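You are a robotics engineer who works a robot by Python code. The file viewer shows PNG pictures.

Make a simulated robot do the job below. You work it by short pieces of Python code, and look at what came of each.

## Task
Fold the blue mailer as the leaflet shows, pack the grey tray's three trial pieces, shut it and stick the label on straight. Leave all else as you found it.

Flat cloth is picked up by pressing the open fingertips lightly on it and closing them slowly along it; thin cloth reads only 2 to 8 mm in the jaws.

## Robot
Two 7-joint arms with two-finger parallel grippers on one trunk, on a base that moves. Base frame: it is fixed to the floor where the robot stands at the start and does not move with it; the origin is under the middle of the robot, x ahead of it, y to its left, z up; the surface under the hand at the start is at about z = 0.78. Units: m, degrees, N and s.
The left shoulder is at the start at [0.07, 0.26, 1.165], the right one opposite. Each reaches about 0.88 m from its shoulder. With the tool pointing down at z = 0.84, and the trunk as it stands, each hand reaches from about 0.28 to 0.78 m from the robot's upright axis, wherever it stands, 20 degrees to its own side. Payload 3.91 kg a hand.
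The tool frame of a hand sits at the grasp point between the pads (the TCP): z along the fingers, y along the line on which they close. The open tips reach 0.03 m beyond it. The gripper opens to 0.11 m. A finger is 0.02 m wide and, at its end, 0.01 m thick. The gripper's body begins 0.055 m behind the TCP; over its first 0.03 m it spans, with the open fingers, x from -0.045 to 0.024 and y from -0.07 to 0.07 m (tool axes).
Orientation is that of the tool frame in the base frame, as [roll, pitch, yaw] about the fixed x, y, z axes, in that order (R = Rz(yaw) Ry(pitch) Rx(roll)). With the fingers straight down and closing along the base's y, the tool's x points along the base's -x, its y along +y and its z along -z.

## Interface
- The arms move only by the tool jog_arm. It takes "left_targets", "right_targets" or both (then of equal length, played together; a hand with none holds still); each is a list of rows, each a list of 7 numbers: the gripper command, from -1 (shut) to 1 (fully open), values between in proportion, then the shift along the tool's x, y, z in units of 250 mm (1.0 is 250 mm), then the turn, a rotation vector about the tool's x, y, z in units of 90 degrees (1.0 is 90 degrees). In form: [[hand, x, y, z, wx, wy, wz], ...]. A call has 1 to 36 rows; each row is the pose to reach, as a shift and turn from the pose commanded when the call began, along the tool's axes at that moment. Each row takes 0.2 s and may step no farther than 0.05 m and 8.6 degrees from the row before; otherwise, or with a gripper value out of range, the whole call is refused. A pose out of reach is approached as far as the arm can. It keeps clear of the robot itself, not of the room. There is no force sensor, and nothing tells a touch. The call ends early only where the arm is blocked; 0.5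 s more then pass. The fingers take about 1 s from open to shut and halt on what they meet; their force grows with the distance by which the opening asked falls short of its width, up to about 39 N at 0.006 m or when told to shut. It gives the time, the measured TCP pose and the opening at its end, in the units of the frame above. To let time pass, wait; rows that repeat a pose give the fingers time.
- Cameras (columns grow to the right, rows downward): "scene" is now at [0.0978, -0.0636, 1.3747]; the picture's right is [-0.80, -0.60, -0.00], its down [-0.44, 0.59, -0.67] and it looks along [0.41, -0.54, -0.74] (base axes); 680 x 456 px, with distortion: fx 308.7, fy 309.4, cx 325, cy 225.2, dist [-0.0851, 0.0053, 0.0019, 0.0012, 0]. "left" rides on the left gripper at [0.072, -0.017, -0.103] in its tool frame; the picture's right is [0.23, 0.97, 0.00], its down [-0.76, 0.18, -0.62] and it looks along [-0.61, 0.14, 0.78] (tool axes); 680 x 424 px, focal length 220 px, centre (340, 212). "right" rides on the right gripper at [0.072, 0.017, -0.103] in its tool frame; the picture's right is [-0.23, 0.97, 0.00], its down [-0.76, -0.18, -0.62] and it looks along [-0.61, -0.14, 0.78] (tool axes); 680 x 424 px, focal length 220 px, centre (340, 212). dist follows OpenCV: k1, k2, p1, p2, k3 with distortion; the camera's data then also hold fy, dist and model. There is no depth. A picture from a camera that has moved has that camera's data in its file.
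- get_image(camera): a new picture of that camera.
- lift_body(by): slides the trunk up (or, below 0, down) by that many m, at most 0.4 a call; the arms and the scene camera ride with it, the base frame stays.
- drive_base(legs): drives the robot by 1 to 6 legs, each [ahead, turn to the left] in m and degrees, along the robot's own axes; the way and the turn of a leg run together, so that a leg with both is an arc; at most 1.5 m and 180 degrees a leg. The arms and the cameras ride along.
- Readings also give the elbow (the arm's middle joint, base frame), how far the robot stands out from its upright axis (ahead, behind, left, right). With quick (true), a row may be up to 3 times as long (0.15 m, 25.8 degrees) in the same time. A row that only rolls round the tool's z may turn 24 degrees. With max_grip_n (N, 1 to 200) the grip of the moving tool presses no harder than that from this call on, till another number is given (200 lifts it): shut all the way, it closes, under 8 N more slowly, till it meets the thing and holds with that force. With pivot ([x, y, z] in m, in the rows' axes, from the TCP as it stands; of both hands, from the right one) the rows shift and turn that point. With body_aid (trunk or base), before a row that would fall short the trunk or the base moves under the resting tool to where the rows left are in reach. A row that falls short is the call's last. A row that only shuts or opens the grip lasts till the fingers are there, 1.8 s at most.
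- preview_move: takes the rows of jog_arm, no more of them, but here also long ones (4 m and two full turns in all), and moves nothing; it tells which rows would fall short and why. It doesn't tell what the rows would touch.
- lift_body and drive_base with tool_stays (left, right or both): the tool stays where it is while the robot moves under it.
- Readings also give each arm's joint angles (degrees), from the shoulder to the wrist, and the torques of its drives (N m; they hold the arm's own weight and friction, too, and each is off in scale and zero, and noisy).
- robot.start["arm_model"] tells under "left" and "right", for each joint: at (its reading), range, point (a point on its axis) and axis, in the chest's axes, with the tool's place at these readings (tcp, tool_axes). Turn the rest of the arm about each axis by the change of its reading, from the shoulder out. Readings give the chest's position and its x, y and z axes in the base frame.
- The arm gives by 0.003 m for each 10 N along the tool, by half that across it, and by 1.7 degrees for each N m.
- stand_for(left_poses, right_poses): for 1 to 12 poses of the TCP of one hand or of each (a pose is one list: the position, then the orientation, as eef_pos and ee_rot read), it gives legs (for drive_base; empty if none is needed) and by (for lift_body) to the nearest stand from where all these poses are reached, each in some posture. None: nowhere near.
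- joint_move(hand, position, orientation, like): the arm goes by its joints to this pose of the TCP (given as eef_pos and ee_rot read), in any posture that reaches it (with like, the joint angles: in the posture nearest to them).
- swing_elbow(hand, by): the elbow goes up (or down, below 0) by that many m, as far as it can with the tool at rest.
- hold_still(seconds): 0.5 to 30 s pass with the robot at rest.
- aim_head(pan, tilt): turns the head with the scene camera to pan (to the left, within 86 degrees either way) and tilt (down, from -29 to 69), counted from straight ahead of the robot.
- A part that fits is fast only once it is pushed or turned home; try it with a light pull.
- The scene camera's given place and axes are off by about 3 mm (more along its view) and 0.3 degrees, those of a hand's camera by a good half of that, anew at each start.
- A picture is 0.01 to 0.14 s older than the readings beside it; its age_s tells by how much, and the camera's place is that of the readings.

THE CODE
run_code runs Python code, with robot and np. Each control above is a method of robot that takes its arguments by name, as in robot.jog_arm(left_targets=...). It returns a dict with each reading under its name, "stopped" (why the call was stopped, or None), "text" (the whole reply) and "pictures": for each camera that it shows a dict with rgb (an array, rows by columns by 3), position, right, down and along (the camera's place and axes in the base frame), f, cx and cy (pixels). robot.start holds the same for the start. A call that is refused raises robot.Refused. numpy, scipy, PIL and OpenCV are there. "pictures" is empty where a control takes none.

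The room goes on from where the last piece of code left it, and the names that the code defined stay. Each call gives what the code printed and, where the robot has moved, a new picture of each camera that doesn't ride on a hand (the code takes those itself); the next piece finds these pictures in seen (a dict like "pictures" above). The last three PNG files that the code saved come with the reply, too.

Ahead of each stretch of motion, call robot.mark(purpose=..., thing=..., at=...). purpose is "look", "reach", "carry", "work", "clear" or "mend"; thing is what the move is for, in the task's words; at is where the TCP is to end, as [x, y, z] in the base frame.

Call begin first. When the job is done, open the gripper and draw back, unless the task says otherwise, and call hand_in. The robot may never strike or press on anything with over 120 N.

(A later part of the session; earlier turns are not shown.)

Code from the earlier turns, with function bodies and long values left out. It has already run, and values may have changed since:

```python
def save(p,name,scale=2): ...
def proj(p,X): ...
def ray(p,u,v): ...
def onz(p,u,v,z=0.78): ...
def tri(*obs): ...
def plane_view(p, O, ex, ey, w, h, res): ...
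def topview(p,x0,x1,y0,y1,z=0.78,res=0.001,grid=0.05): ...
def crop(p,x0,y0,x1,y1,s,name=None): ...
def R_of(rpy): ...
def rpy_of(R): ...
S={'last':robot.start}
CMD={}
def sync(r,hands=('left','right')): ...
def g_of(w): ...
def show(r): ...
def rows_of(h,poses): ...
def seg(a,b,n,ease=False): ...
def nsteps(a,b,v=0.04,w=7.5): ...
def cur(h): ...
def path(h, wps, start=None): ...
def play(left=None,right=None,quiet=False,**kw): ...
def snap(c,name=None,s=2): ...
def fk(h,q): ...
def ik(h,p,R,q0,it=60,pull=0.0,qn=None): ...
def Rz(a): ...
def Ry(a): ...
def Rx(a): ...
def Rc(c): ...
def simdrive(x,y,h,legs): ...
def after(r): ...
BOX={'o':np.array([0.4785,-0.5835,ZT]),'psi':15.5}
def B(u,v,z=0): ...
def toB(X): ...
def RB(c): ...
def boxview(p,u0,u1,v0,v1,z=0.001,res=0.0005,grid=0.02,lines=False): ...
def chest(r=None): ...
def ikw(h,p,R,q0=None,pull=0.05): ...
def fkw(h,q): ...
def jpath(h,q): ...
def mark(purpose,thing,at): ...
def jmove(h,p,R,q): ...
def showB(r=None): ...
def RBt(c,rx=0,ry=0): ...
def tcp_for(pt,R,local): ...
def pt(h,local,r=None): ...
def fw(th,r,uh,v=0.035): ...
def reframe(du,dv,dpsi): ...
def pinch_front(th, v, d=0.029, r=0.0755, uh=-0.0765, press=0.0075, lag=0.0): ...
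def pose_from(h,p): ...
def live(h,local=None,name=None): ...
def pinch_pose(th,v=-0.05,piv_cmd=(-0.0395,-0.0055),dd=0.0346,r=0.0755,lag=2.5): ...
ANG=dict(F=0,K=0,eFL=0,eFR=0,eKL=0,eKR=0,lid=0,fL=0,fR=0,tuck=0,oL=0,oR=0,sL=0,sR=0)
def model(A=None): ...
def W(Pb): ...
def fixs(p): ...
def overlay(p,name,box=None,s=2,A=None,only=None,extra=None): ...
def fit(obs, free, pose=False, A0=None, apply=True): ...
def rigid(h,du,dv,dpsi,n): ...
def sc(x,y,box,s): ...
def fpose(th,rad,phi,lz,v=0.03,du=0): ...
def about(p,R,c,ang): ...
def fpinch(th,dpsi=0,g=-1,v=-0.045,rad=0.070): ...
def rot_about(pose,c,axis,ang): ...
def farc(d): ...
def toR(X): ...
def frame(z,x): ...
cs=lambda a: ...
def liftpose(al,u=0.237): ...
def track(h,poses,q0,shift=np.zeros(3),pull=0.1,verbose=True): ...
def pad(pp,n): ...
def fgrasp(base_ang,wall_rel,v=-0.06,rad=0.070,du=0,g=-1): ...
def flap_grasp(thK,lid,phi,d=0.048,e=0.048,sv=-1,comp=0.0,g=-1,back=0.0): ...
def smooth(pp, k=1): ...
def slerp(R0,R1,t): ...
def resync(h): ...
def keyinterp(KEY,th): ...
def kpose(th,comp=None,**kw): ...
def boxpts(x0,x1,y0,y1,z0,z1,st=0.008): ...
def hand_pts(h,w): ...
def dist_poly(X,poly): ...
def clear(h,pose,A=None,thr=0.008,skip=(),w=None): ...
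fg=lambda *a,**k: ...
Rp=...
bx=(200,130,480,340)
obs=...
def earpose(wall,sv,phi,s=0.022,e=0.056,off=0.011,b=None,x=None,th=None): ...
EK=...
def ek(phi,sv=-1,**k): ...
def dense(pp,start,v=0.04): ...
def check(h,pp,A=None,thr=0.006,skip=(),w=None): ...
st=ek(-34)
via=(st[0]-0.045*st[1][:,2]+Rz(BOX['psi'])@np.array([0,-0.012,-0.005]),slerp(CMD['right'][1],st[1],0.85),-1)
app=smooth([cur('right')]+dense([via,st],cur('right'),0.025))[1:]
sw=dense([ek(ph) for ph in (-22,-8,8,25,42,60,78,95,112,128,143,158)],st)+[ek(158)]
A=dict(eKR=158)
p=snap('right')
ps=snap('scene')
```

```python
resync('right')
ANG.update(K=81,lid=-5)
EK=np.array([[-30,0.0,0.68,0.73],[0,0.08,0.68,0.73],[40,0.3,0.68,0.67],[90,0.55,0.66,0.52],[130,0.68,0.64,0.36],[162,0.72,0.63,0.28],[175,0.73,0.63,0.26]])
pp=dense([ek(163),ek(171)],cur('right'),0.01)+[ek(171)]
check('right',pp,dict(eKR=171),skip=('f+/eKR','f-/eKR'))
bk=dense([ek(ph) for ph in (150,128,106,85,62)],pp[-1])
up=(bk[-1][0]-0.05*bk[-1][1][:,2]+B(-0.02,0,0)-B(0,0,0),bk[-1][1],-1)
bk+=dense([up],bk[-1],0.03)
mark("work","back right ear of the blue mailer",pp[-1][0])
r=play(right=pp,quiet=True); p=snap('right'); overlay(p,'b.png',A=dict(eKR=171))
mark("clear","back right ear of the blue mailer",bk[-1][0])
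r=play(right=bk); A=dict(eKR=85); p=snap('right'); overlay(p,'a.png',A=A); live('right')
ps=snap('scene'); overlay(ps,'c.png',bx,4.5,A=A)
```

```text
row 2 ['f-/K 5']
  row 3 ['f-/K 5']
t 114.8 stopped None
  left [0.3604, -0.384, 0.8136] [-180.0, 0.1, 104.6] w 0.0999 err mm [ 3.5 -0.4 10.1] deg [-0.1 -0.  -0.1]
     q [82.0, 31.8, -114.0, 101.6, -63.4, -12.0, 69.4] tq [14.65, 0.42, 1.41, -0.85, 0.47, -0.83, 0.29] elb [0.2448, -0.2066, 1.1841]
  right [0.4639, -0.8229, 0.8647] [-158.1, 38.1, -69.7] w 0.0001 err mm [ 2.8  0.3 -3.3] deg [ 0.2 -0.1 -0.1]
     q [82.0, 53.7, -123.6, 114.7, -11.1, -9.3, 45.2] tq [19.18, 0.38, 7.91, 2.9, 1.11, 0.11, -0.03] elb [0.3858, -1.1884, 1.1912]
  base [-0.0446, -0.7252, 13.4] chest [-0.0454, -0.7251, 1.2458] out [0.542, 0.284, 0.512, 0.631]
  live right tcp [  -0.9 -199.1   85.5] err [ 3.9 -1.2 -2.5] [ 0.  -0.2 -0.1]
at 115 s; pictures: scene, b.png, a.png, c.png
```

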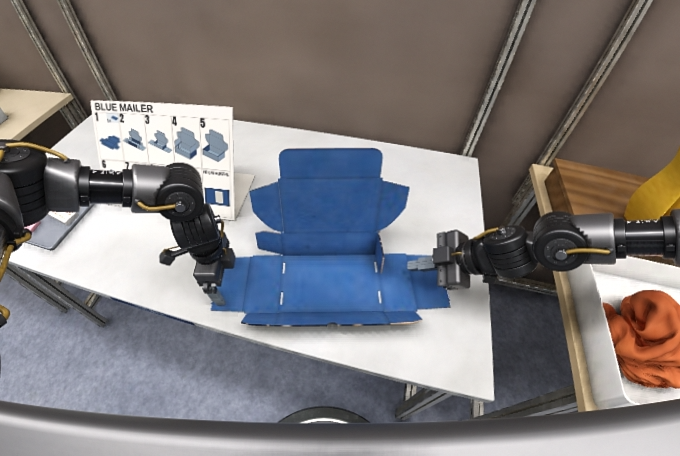

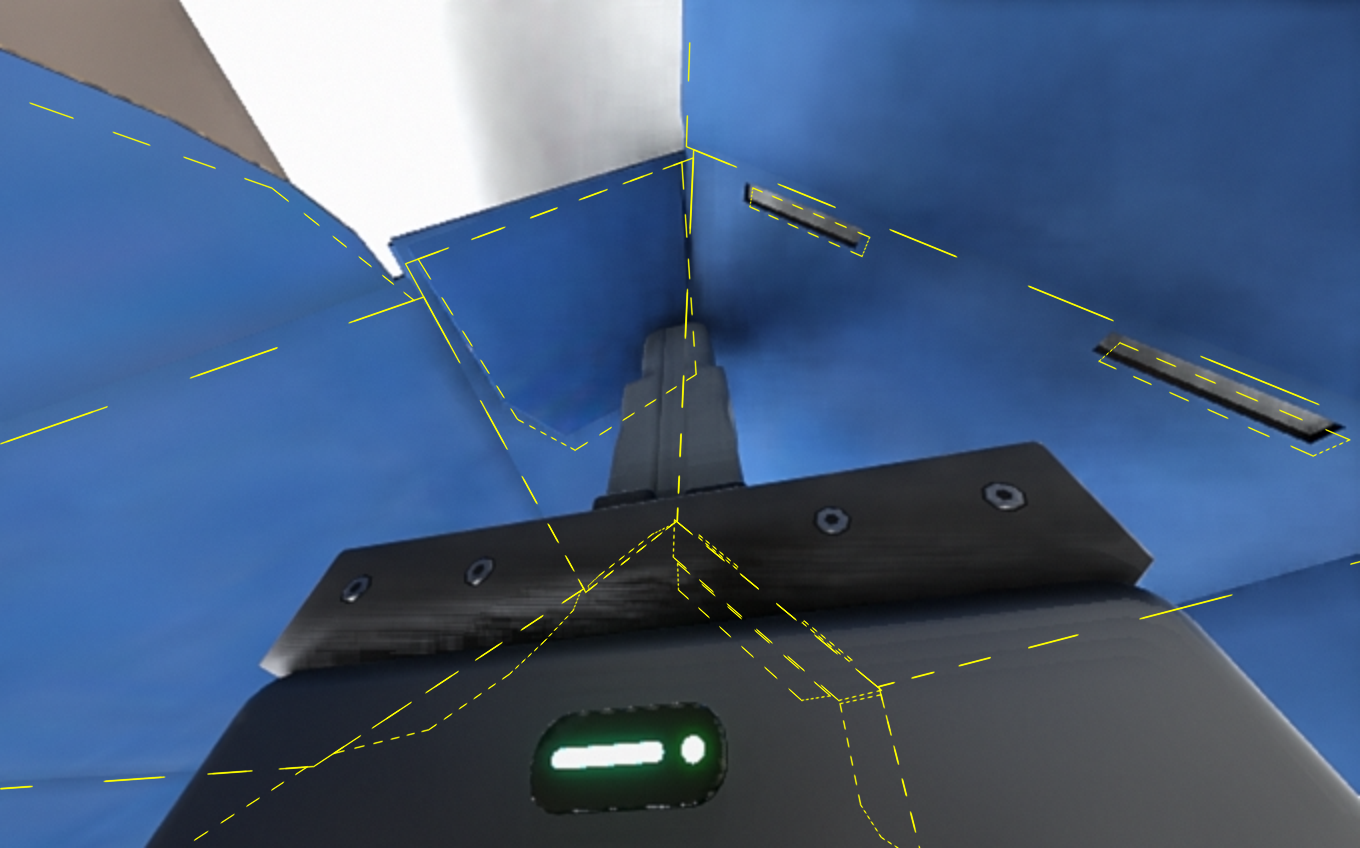

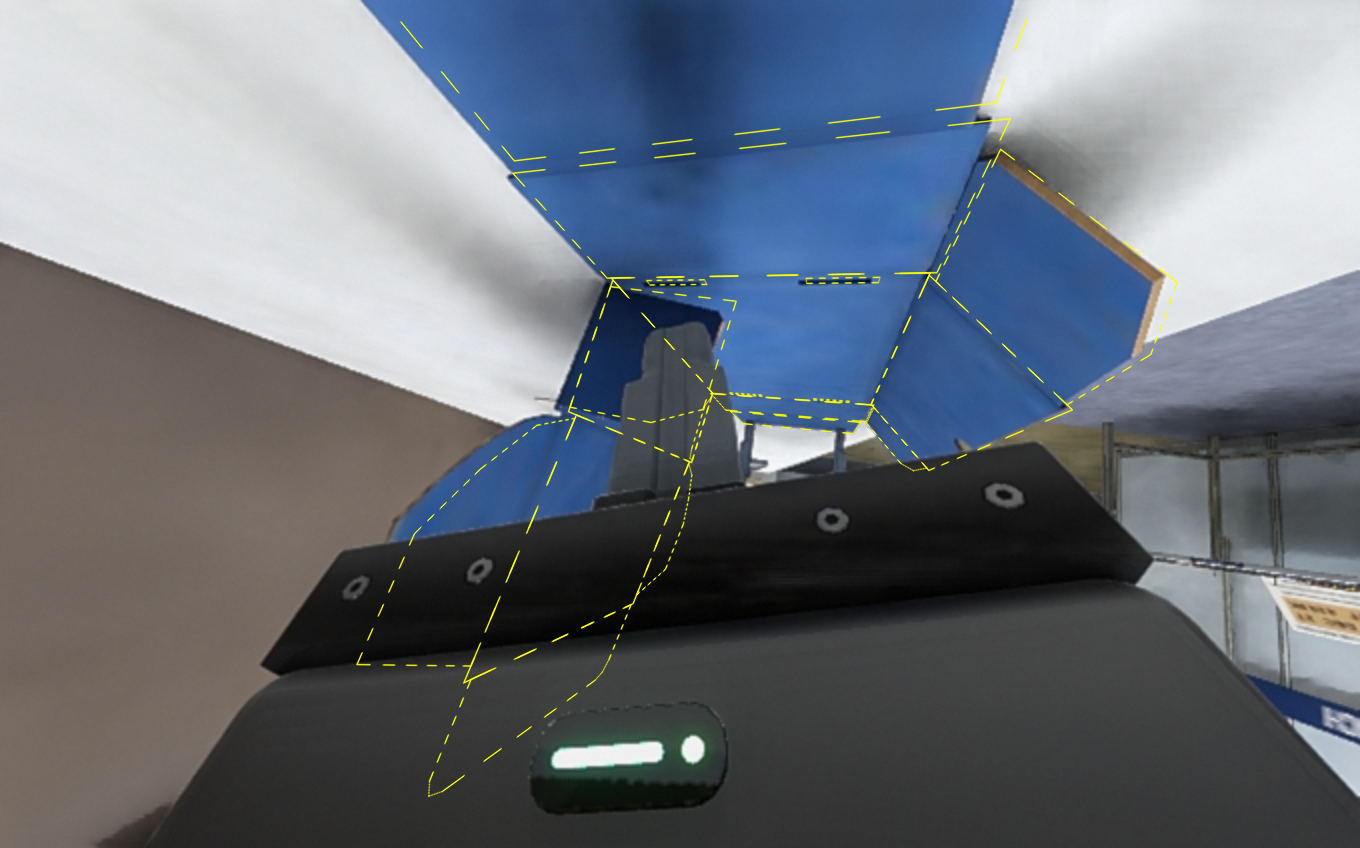

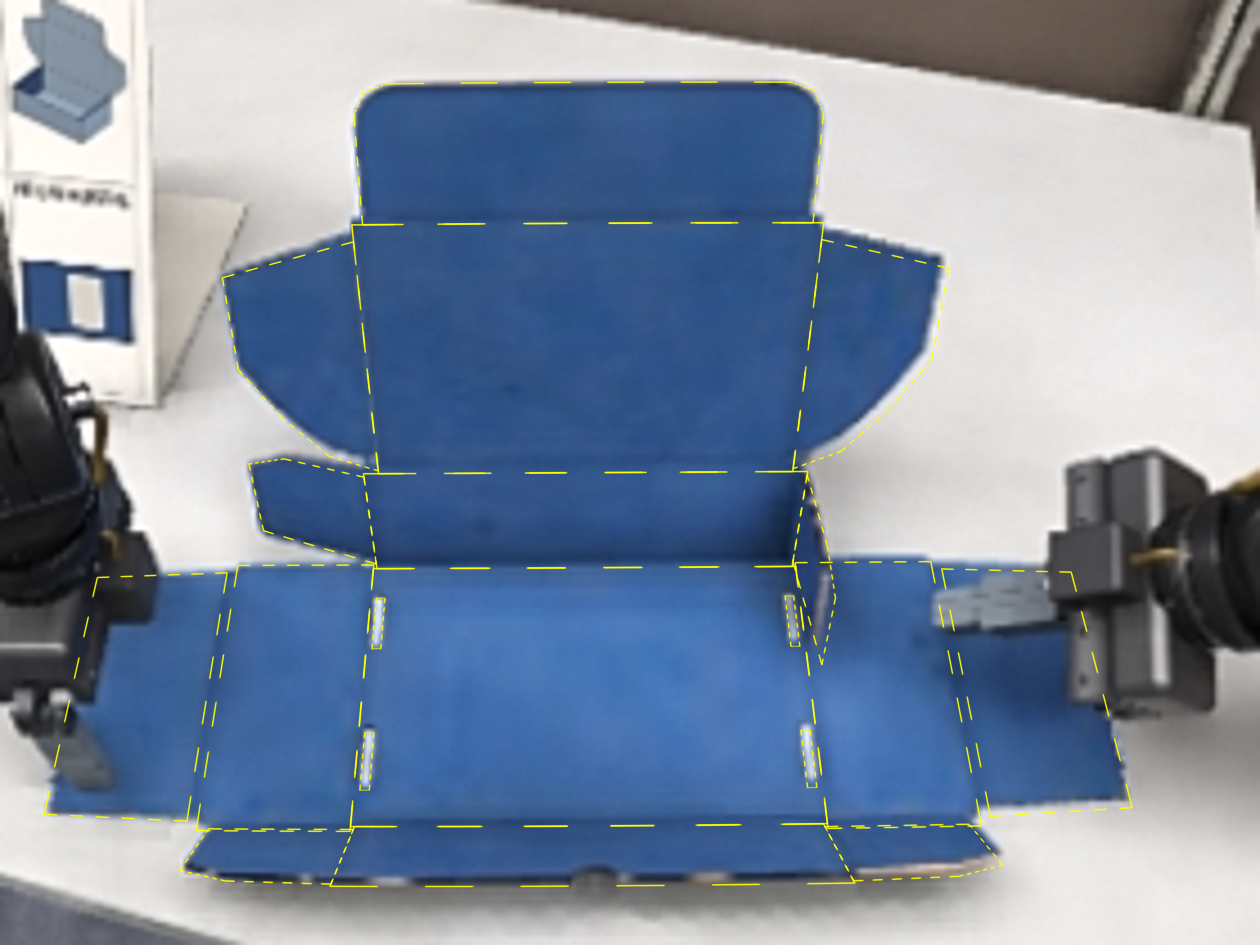

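```python
obs=[(ps,'iR',1,*sc(1068,566,bx,4.5)),(ps,'iR',2,*sc(1130,799,bx,4.5)),(ps,'iL',2,*sc(49,813,bx,4.5)),(ps,'fL',4,*sc(222,277,bx,4.5)),(ps,'lid',1,*sc(353,218,bx,4.5)),(ps,'lid',2,*sc(824,215,bx,4.5)),(ps,'eFL',2,*sc(184,869,bx,4.5)),(p,'eFR',2,578,139.5),(p,'eKR',1,361,156),(p,'oR',1,254.5,89),(p,'oR',2,494,61),(p,'K',2,279,203)]
fit(obs,['K','lid','eKR','F'],pose=True,A0=A)
def wallgrip(th_pos,th_tool,v=0.06,rad=0.067,c=90,g=-1,dz=0):
    cc,s=cs(th_pos); return (B(-0.0765-rad*cc-0.001*s,v,0.0015+rad*s-0.001*cc+dz),RBt(c,ry=th_tool-90),g)
th0=ANG['F']
a=wallgrip(th0,66,g=g_of(0.04))
x,R=pose_from('left',snap('left')); CMD['left']=(CMD['left'][0],R)
Lp=dense([(B(0.0,0.254,0.05),RB(90),g_of(0.10))],cur('left'),0.02)
Lp+=smooth([Lp[-1]]+dense([(B(-0.03,0.22,0.105),RB(90),g_of(0.08)),(B(-0.125,0.10,0.125),a[1],g_of(0.05)),(a[0]-0.045*a[1][:,2],a[1],g_of(0.04)),a],Lp[-1],0.04))[1:]
check('left',Lp[2:],thr=0.005)
Lp+=[a,(a[0],a[1],g_of(0.015))]+[wallgrip(t,66) for t in (th0+3,55,61,66)]+[wallgrip(t,t) for t in (73,80,86,91)]
print(len(Lp),robot.preview_move(left_targets=rows_of('left',Lp))['text'])
mark("work","front wall of the blue mailer",Lp[-1][0])
r=play(left=Lp); ANG['F']=90; pl=snap('left'); overlay(pl,'a.png'); live('left'); p=snap('right'); overlay(p,'b.png')
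ps=snap('scene'); overlay(ps,'c.png',bx,4.5)
```

```text
{'K': np.float64(76.8), 'lid': np.float64(0.9), 'eKR': np.float64(84.5), 'F': np.float64(46.5), 'du': np.float64(2.8), 'dv': np.float64(1.3), 'dpsi': np.float64(0.4)} res [-0.4 -0.2 -0.3 -0.1 -1.3 -0.  -0.7 -0.9 -1.2  0.5 -1.4  0.2 -1.   0.2
  0.1  0.2  0.7 -0.5 -1.6 -0.6  0.7  0.  -1.4  1.1]
22 every row is in reach
t 120.4 stopped None
  left [0.3344, -0.5875, 0.8482] [-178.5, -0.3, 104.4] w 0.0027 err mm [ 1.8  0.9 -0.3] deg [0.2 0.6 0.3]
     q [91.2, 0.4, -122.4, 107.2, -58.4, -6.6, 105.1] tq [24.7, -0.84, 7.71, 0.54, 0.06, 0.05, 0.22] elb [0.3399, -0.3895, 1.24]
  right [0.4654, -0.822, 0.8644] [-158.3, 38.1, -69.8] w 0.0001 err mm [ 4.3  1.2 -3.6] deg [ 0.2  0.1 -0.1]
     q [82.2, 53.3, -124.5, 114.3, -10.3, -9.1, 45.1] tq [19.54, 0.65, 7.47, 2.99, 1.13, 0.11, -0.11] elb [0.3904, -1.1846, 1.1961]
  base [-0.0446, -0.7252, 13.4] chest [-0.0434, -0.7239, 1.2471] out [0.511, 0.284, 0.329, 0.629]
  live left tcp [-74.7  60.9  67.8] err [ 1.6  0.9 -0.7] [0.3 0.3 0.1]
at 120 s; pictures: scene, a.png, b.png, c.png
```

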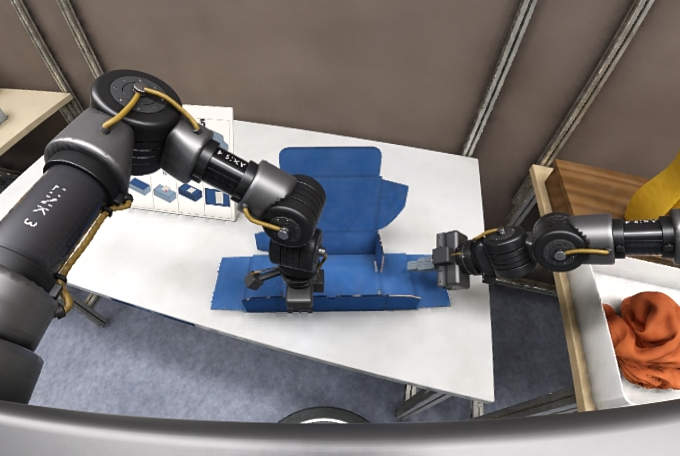

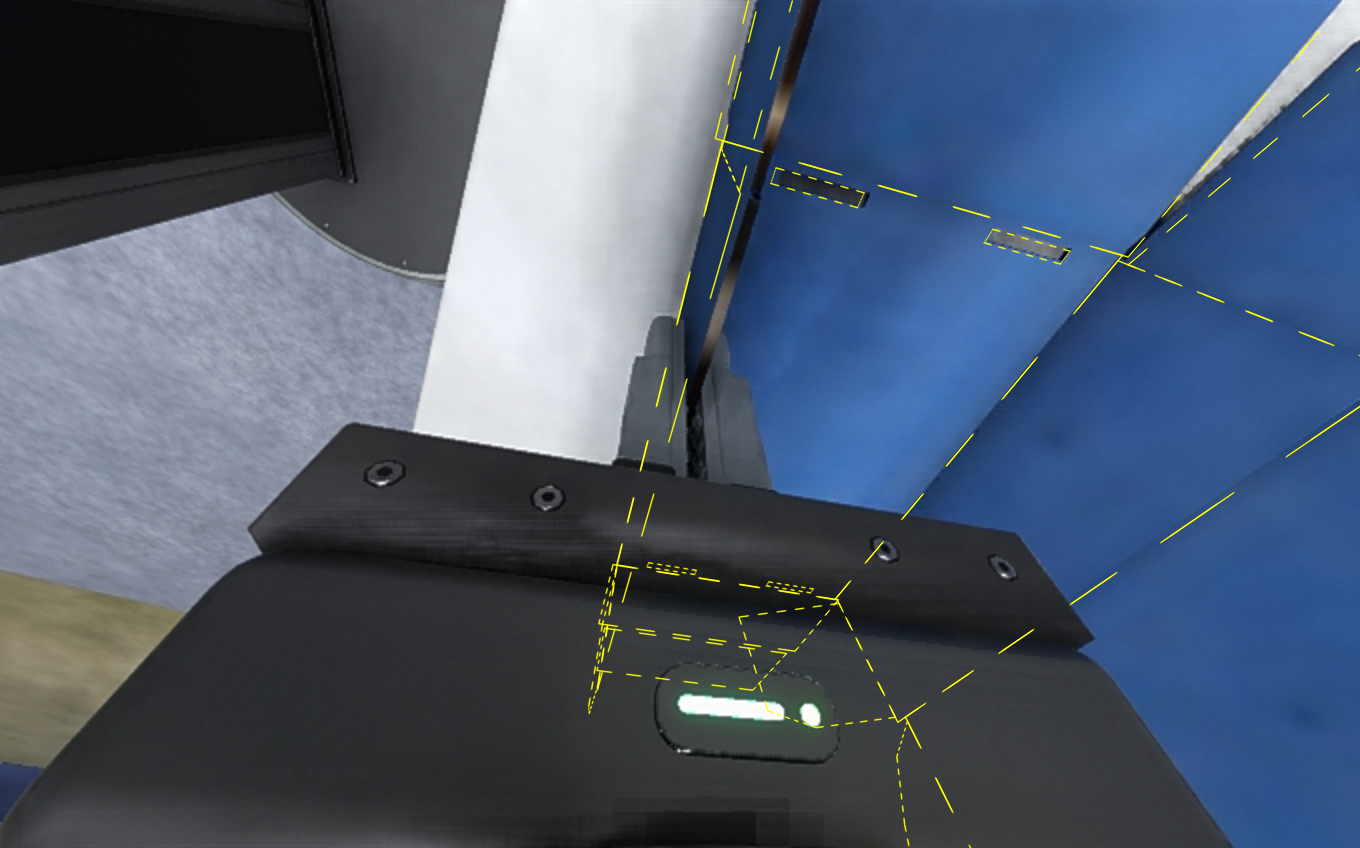

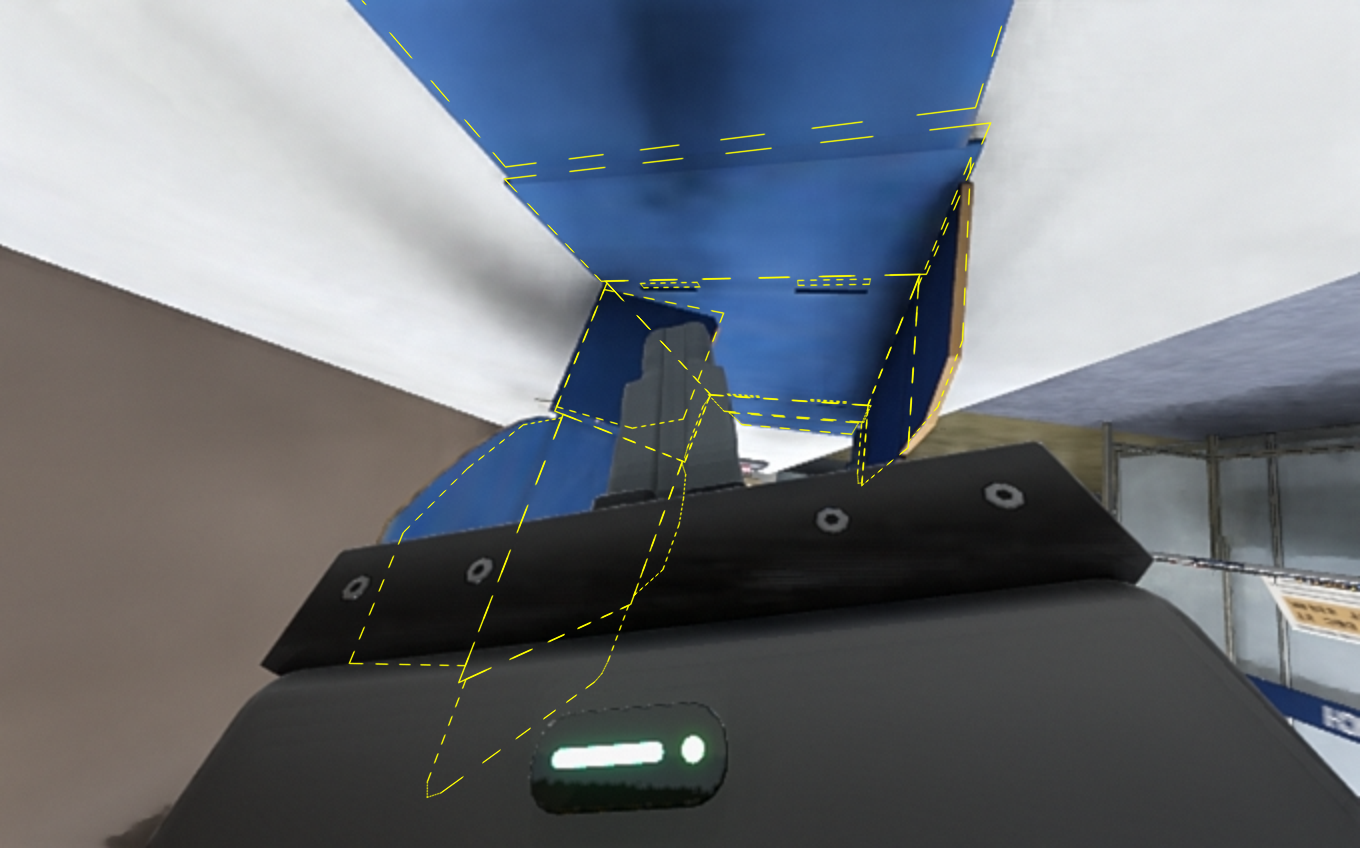

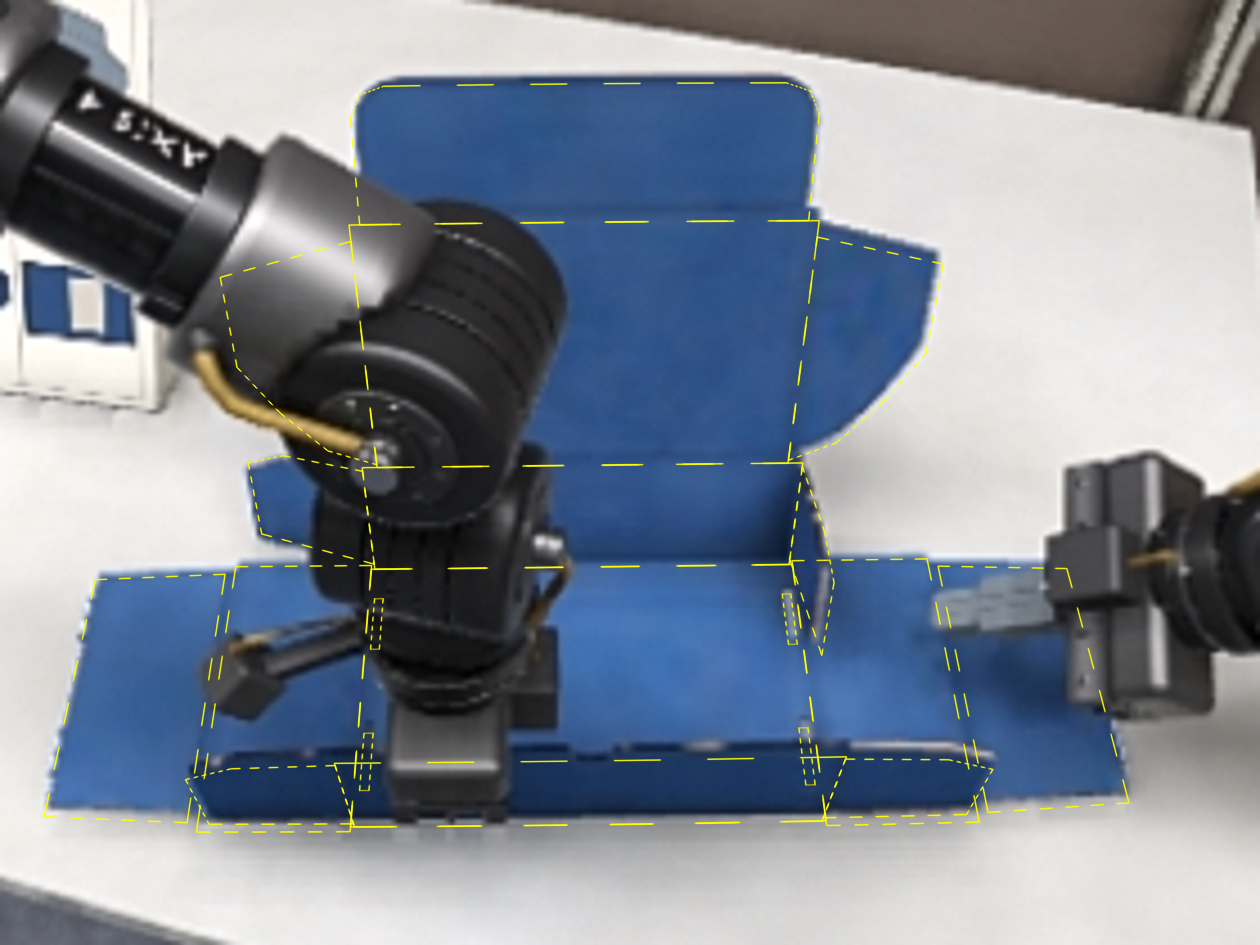

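```python
x,R=pose_from('left',snap('left')); CMD['left']=(x,R)
Lp=dense([(x+[0,0,-0.009]-0.001*Rz(BOX['psi'])[:,0],RB(90),-1)],cur('left'),0.004)
def ef(phi,sv=-1,**k):
    k.setdefault('s',0.042)
    return earpose('F',sv,phi,b=[0,0.94,0.34],x=[0,-0.34,0.94],**k)
resync('right'); reframe(0.001,0,0)
st=ef(-16)
app=smooth([cur('right')]+dense([(B(-0.035,-0.20,0.125),slerp(CMD['right'][1],st[1],0.6),-1),(st[0]+B(0,-0.012,0.06)-B(0,0,0),st[1],-1),st],cur('right'),0.03))[1:]
check('right',app,thr=0.005)
phs=(-4,10,28,46,64,82,100,118,136,152,164,172)
sw=[ef(ph) for ph in phs]
check('right',sw,lambda i:dict(eFR=phs[i]),skip=('f+/eFR','f-/eFR'))
bk=[ef(ph) for ph in (172,150,125,100,75,60)]
print(len(app),robot.preview_move(right_targets=rows_of('right',app+sw+bk))['text'])
mark("work","front right ear of the blue mailer",sw[-1][0])
r=play(left=Lp,right=app+sw+bk[:1]); p=snap('right'); overlay(p,'b.png',A=dict(eFR=172)); live('left')
```

```text
row 11 ['f+/F 2']
9 every row is in reach
t 125.0 stopped None
  left [0.3317, -0.59, 0.8436] [179.5, 0.1, 104.1] w 0.0027 err mm [-1.3 -2.7  4.8] deg [ 0.  -0.5 -0. ]
     q [90.9, 0.1, -122.6, 108.5, -58.5, -9.4, 106.3] tq [22.61, -0.29, 4.88, -1.33, 0.29, -0.64, 0.22] elb [0.3365, -0.3917, 1.2347]
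  right [0.3844, -0.7087, 0.8459] [-179.8, 20.2, -76.0] w 0.0001 err mm [0.7 2.5 1.7] deg [ 0.4 -0.1 -0.2]
     q [86.5, 23.2, -119.8, 113.7, -41.5, -13.1, 82.0] tq [21.74, -1.89, 8.08, 5.17, 0.92, 0.81, -0.04] elb [0.4621, -0.997, 1.208]
  base [-0.0446, -0.7252, 13.4] chest [-0.0431, -0.7239, 1.2433] out [0.511, 0.284, 0.329, 0.459]
  live left tcp [-77.8  59.9  62.7] err [-1.  -1.1  3.8] [-0.2 -0.5 -0.1]
at 125 s; pictures: scene, b.png
```

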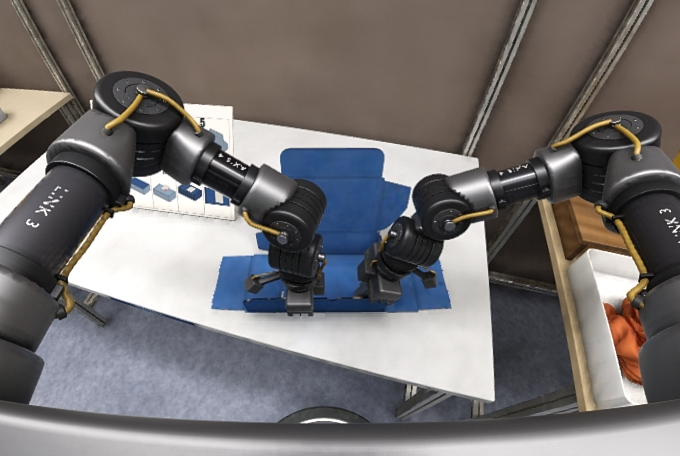

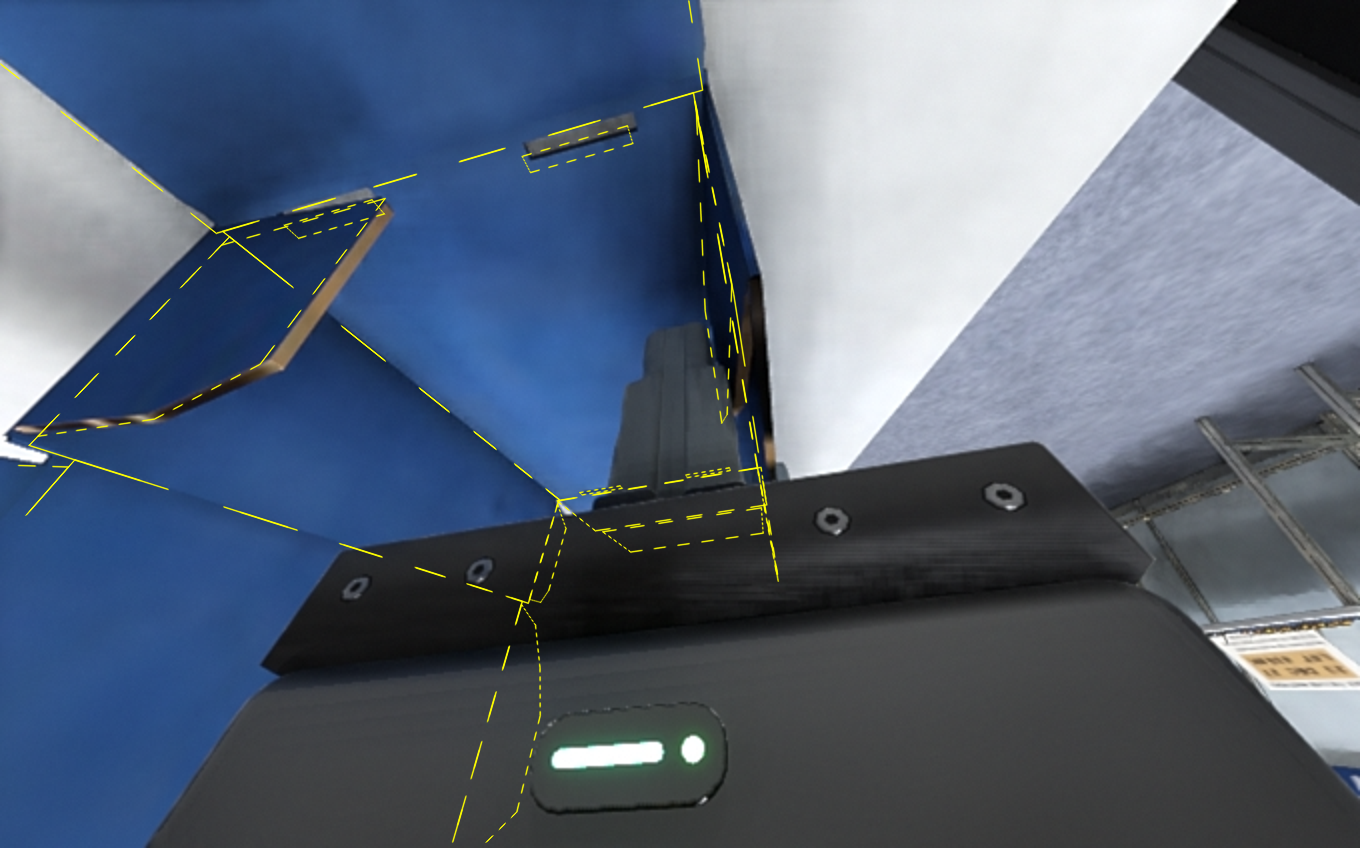

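```python
ANG['eFR']=86
reframe(0,-0.003,0)
Uax=Rz(BOX['psi'])[:,0]; Vax=Rz(BOX['psi'])[:,1]
def side_tool(sv,y,z,E,u=-0.008,g=-1,lean=0,cam=1):
    c,s=cs(E); zt=np.array([np.sin(np.radians(lean)),-sv*c,-s])
    return (B(u,sv*y,z),frame(zt,[cam,0,0]),g)
def side_grip(sv,beta,gam,rho=0.071,back=0,g=-1,roll=0,**k):
    # pose that holds the inner wall; angles are absolute, roll tips the base about the far side crease
    c,s=cs(roll); o=np.array([-0.12+0.24*c,0.0012+0.24*s])
    h=o+0.078*np.array(cs(beta))+0.0055*np.array(cs((beta+gam)/2))
    p=h+(rho+back)*np.array(cs(gam))
    return side_tool(sv,p[0],p[1],gam,g=g,**k)
def pincer(sv,beta,gam,E,w,rho=0.052,gcmd=None,**k):
    Sp=np.array([0.120,0.001])+0.078*np.array(cs(beta))+0.0025*np.array(cs(beta+90))
    c,s=cs(gam); Bc=Sp+rho*np.array([c,s])+0.004*np.array([s,-c])
    c,s=cs(E); toA=np.array([s,-c])
    if gam<E+90: Bc=Bc+0.008*toA
    mid=Bc+w/2*toA; tcp=mid+0.03*np.array([c,s]); Apt=Bc+w*toA
    return side_tool(sv,tcp[0],tcp[1],E,g=g_of(w) if gcmd is None else gcmd,**k),Apt
PK=[(42,48,20,0.072),(50,58,20,0.072),(62,72,20,0.072),(74,88,20,0.072),(84,104,20,0.072),(90,120,23,0.072),(90,135,33,0.072),(90,150,45,0.072),(90,165,53,0.072),(90,180,61,0.068),(90,195,70,0.063),(90,210,79,0.056),(90,225,86,0.047),(90,240,90,0.036),(90,255,90,0.023),(90,270,90,0.009)]
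for b_,g_,E_,w_ in PK:
    q,Ap=pincer(-1,b_,g_,E_,w_,lean=6)
    print((b_,g_,E_),'A',np.round(Ap*1000),clear('right',q,dict(oR=b_,sR=g_-b_,F=88,K=77 if g_<170 else 85,eKR=90,eFR=90),thr=0.006,skip=('f+/iR','f-/iR')))
G=[(7.5,22,7.5),(30,40,0),(50,58,0),(70,76,0),(90,93,0)]
o=track('right',[side_grip(-1,b_,g_,roll=ro) for b_,g_,ro in G]+[pincer(-1,*k,lean=6)[0] for k in PK[::3]],S['last']['right_joint angles'])
for b_,g_,ro in G[1:]: print(clear('right',side_grip(-1,b_,g_),dict(oR=b_,sR=g_-b_),thr=0.01,skip=('f+/iR','f-/iR')))
```

```text
(42, 48, 20) A [241.  16.] []
(50, 58, 20) A [227.  29.] []
(62, 72, 20) A [202.  44.] []
(74, 88, 20) A [172.  53.] []
(84, 104, 20) A [144.  55.] []
(90, 120, 23) A [123.  60.] ['f+/eFR 4', 'f+/oR 2']
(90, 135, 33) A [123.  58.] ['f+/eFR 4', 'f+/oR 2']
(90, 150, 45) A [125.  58.] ['f+/oR 5']
(90, 165, 53) A [126.  53.] ['f+/oR 5']
(90, 180, 61) A [125.  50.] ['f+/oR 5']
(90, 195, 70) A [125.  48.] ['f+/oR 5']
(90, 210, 79) A [125.  46.] ['f+/oR 5']
(90, 225, 86) A [125.  42.] ['f+/oR 5']
(90, 240, 90) A [124.  36.] ['f+/oR 4']
(90, 255, 90) A [123.  30.] ['f+/eFR 5', 'f+/eKR 5', 'f+/oR 3']
(90, 270, 90) A [122.  27.] ['f+/eFR 4', 'f+/eKR 5', 'f+/oR 2', 'f-/eFR 4', 'f-/eKR 5']
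    [  66   57 -110   84  -10   50  -48] 0.0
    [  70   58 -100   97  -34   27  -50] 0.0
    [ 78  52 -95 109 -53   7 -36] 0.0
    [  90   37 -103  113  -65   -1  -15] 0.0
    [ 100   15 -115  109  -68    2    1] 0.0
    [ 55  58 -98  86 -10  45 -50] 0.0
    [ 53  57 -89  97 -16  32 -47] 0.0
    [ 57  51 -85 107 -29  10 -43] 0.0
    [ 70  39 -90 111 -54 -13 -27] 0.0
    [  84   20 -108  107  -67  -17   -6] 0.0
    [  84   18 -112  105  -67  -17   -5] 0.0
[]
[]
[]
[]
at 125 s; pictures: none, as the robot has not moved
```

```python
xL,RL=pose_from('left',snap('left'))
eL=xL-CMD['left'][0]
Lneutral=rot_about((xL-[eL[0],eL[1],0],CMD['left'][1],-1),B(-0.0765,0,0.001),Vax,-1.2)
def Lroll(a,dz=0): 
    q=rot_about(Lneutral,B(0,0.12,0),Uax,-a); return (q[0]+[0,0,dz],q[1],-1)
bk=[ef(ph) for ph in (150,125,100,75,58)]
pre=side_grip(-1,7.5,22,roll=7.5,back=0.05,g=g_of(0.06))
mid=(B(-0.02,-0.24,0.125),slerp(bk[-1][1],pre[1],0.45),g_of(0.03))
Rp=bk+smooth([bk[-1]]+dense([(B(-0.035,-0.185,0.095),slerp(bk[-1][1],pre[1],0.15),-1),mid,(B(-0.01,-0.33,0.11),slerp(bk[-1][1],pre[1],0.85),g_of(0.06)),pre],bk[-1],0.04))[1:]
n1=len(Rp)
Rp+=dense([side_grip(-1,7.5,22,roll=7.5,back=0.02,g=g_of(0.06))],Rp[-1],0.02)
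Lp=[cur('left')]*(n1-5)+[Lroll(0,-0.001),Lroll(1,0.0005),Lroll(3,0.001),Lroll(5.5,0.001),Lroll(7.5,0.001)]
check('right',Rp[5:n1-4],thr=0.008)
print(len(Rp),robot.preview_move(right_targets=rows_of('right',Rp))['text'])
mark("reach","right side wall of the blue mailer",side_grip(-1,7.5,22,roll=7.5)[0])
r=play(left=Lp,right=Rp); live('left'); live('right')
def rolled(a,sv=1,A=None):
    Q=Rx(-sv*a); c=np.array([0,sv*0.12,0]); return {k+'_':(v-c)@Q.T+c for k,v in model(A).items()}
M=rolled(7.5); p=snap('right'); overlay(p,'a.png',only=list(M),extra=M); ps=snap('scene'); overlay(ps,'c.png',bx,4.5,only=list(M),extra=M)
```

```text
21 every row is in reach
t 129.6 stopped None
  left [0.3302, -0.5799, 0.8501] [178.4, 7.2, 104.3] w 0.0027 err mm [ 0.6 -0.7 -0.3] deg [ 0.4 -0.3  0.2]
     q [90.8, 6.8, -122.6, 113.9, -52.6, -15.1, 103.1] tq [24.82, 0.55, 7.86, 0.65, 0.47, 0.0, 0.2] elb [0.3294, -0.3477, 1.2355]
  right [0.4872, -0.908, 0.8582] [-111.6, 0.4, 14.0] w 0.0604 err mm [2.4 0.9 0. ] deg [ 0.3  0.5 -0.1]
     q [71.3, 56.7, -121.0, 82.8, 0.6, 53.2, -42.5] tq [19.87, 3.68, 6.45, 1.72, 0.98, 0.5, 0.03] elb [0.3626, -1.2053, 1.159]
  base [-0.0446, -0.7252, 13.4] chest [-0.0437, -0.7254, 1.2463] out [0.575, 0.284, 0.355, 0.638]
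  live left tcp [-77.5  72.5  70.6] err [ 0.5 -0.   0.2] [ 0.1 -0.5  0.2] 
  live right tcp [  -6.3 -285.4   79.5] err [ 1.7 -0.5  1.3] [ 0.4  0.2 -0.2]
at 130 s; pictures: scene, a.png, c.png
```

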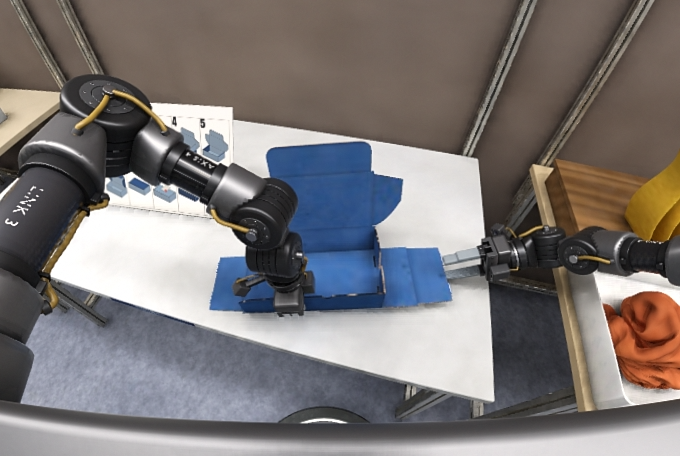

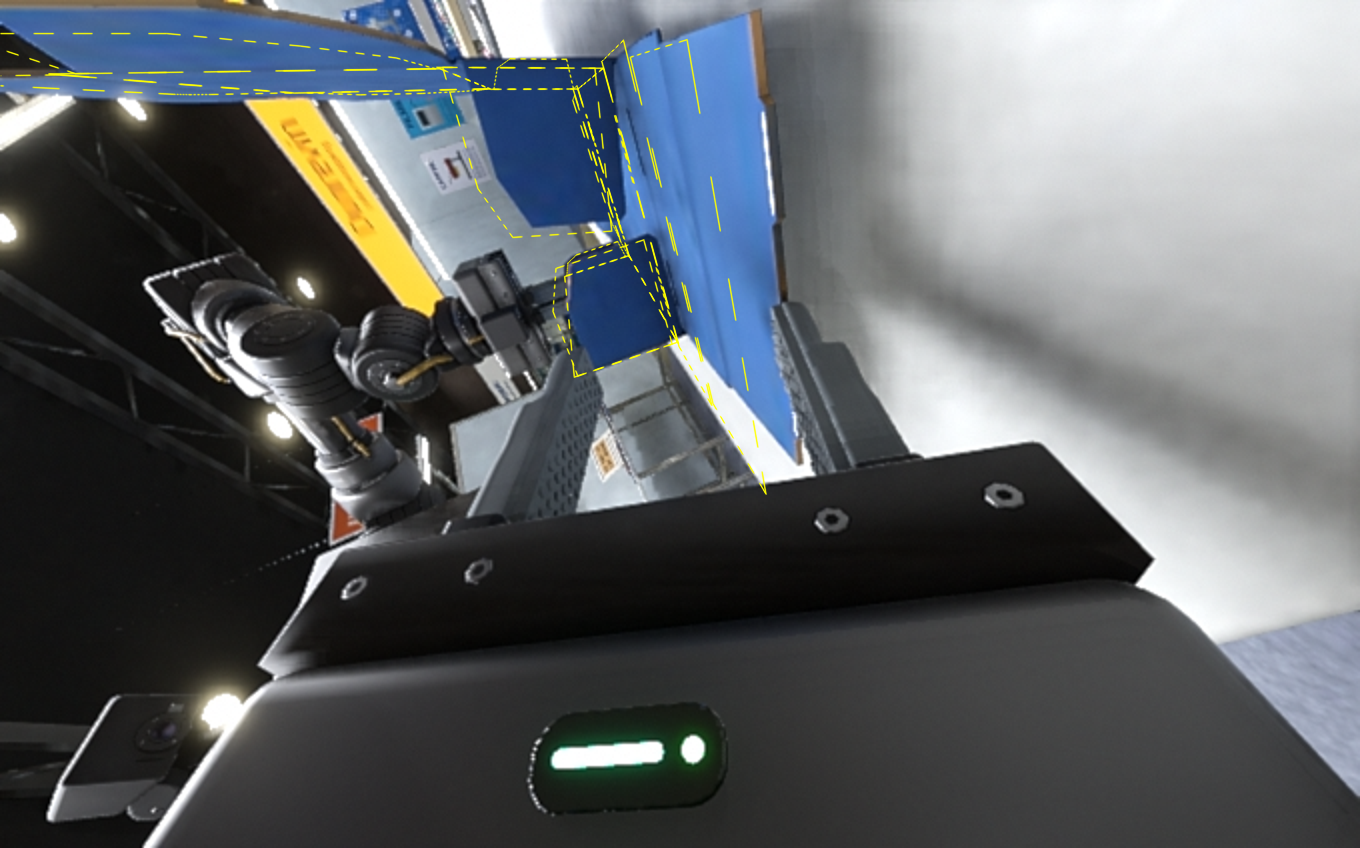

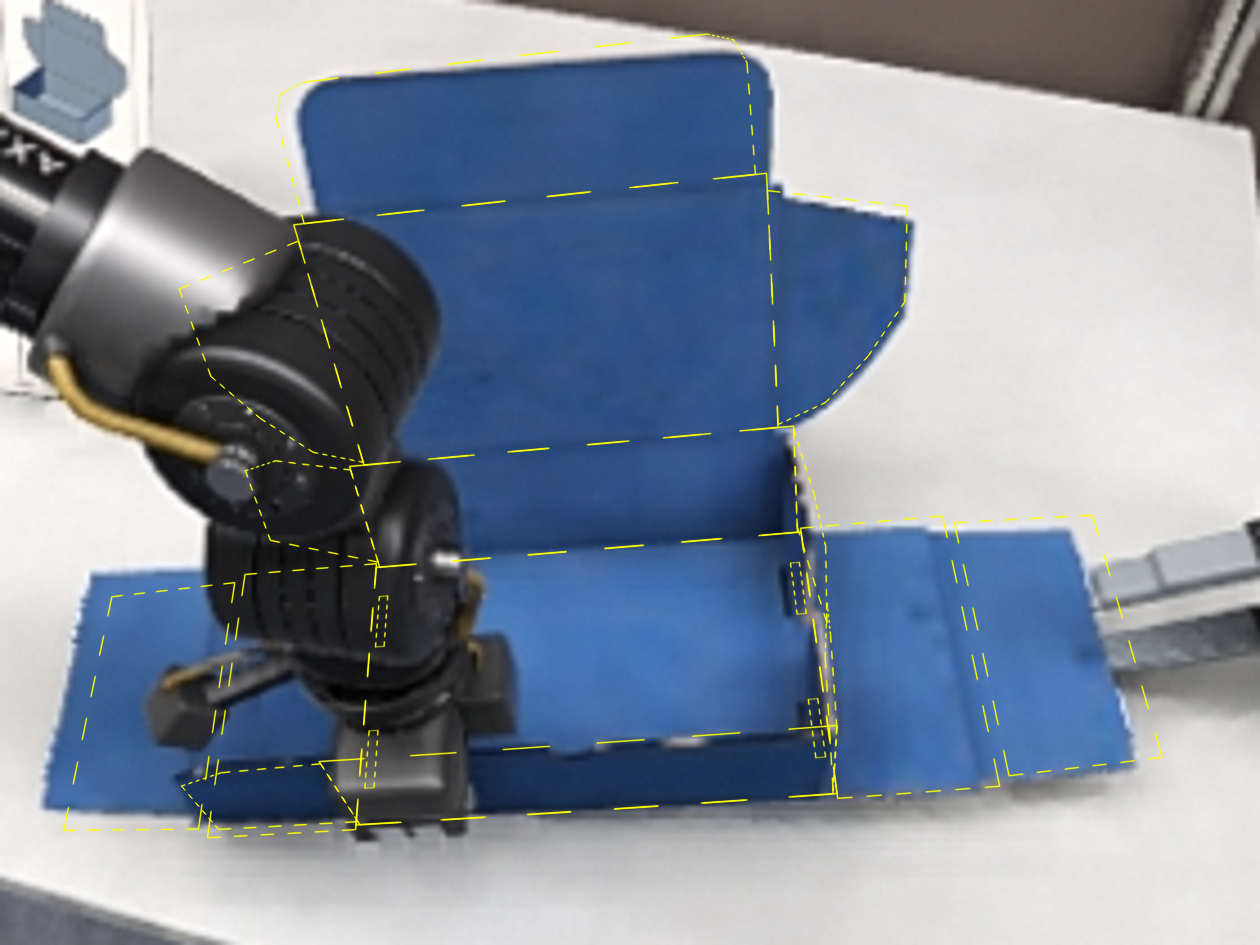

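```python
def triB(*obs):
    X,res=tri(*[(fixs(p_),u,v) for p_,u,v in obs]); return np.round(toB(X)*1000,1),res
print(triB((p,374,7),(ps,*sc(1069,532,bx,4.5))))
print(triB((p,398,231),(ps,*sc(1135,762,bx,4.5))))
print(triB((p,328,15),(ps,*sc(928,527,bx,4.5))))
print(pt('right',[0,0.03,0.03]),pt('right',[0,-0.03,0.03]))
```

```text
(array([  72.5, -267.1,   34.8]), [array([-0.28, -0.38]), array([0.01, 0.07])])
(array([ -66. , -269.3,   35.9]), [array([-0.73, -1.53]), array([0.54, 0.35])])
(array([  80. , -190.2,   29.3]), [array([-0.97, -1.19]), array([0.06, 0.36])])
[  -5.7 -267.9   39.3] [  -5.3 -245.8   95. ]
at 130 s; pictures: none, as the robot has not moved
```

```python
resync('right')
def sg0(back,g,E=24): 
    c,s=cs(E); return side_tool(-1,0.195+(0.070+back)*c,0.029+(0.070+back)*s,E,g=g)
g66=g_of(0.068)
Rp=dense([side_tool(-1,0.294,0.081,23,g=g66),sg0(0.036,g66),sg0(0.0,g66)],cur('right'),0.012)+[sg0(0,g_of(0.04))]+[sg0(0,-1)]*4
mark("reach","right side wall of the blue mailer",Rp[-1][0])
r=play(right=Rp); x,R=live('right'); p=snap('right','r22'); ps=snap('scene'); crop(ps,*bx,4.5,'c.png')
```

```text
t 133.0 stopped None
  left [0.3302, -0.5809, 0.8498] [178.4, 7.4, 104.4] w 0.0027 err mm [ 0.6 -1.7 -0.6] deg [ 0.2 -0.4  0.3]
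     q [90.8, 6.7, -122.6, 113.8, -52.6, -15.2, 103.1] tq [24.99, 0.55, 6.29, 1.06, -0.14, 0.32, 0.16] elb [0.3294, -0.3477, 1.2355]
  right [0.4769, -0.8833, 0.8346] [-113.5, -0.1, 14.2] w 0.0021 err mm [-1.6  0.3 -2.9] deg [0.5 0.  0.1]
     q [69.0, 53.8, -120.8, 83.4, 0.6, 48.1, -43.8] tq [19.21, 3.72, 5.95, 0.26, 0.86, -0.02, -0.14] elb [0.3681, -1.1918, 1.1465]
  base [-0.0446, -0.7252, 13.4] chest [-0.0439, -0.7255, 1.2463] out [0.571, 0.284, 0.355, 0.627]
  live right tcp [  -9.6 -259.2   53.9] err [-1.6 -0.3 -3.6] [ 0.5 -0.2 -0. ]
at 133 s; pictures: scene, r22.png, c.png
```

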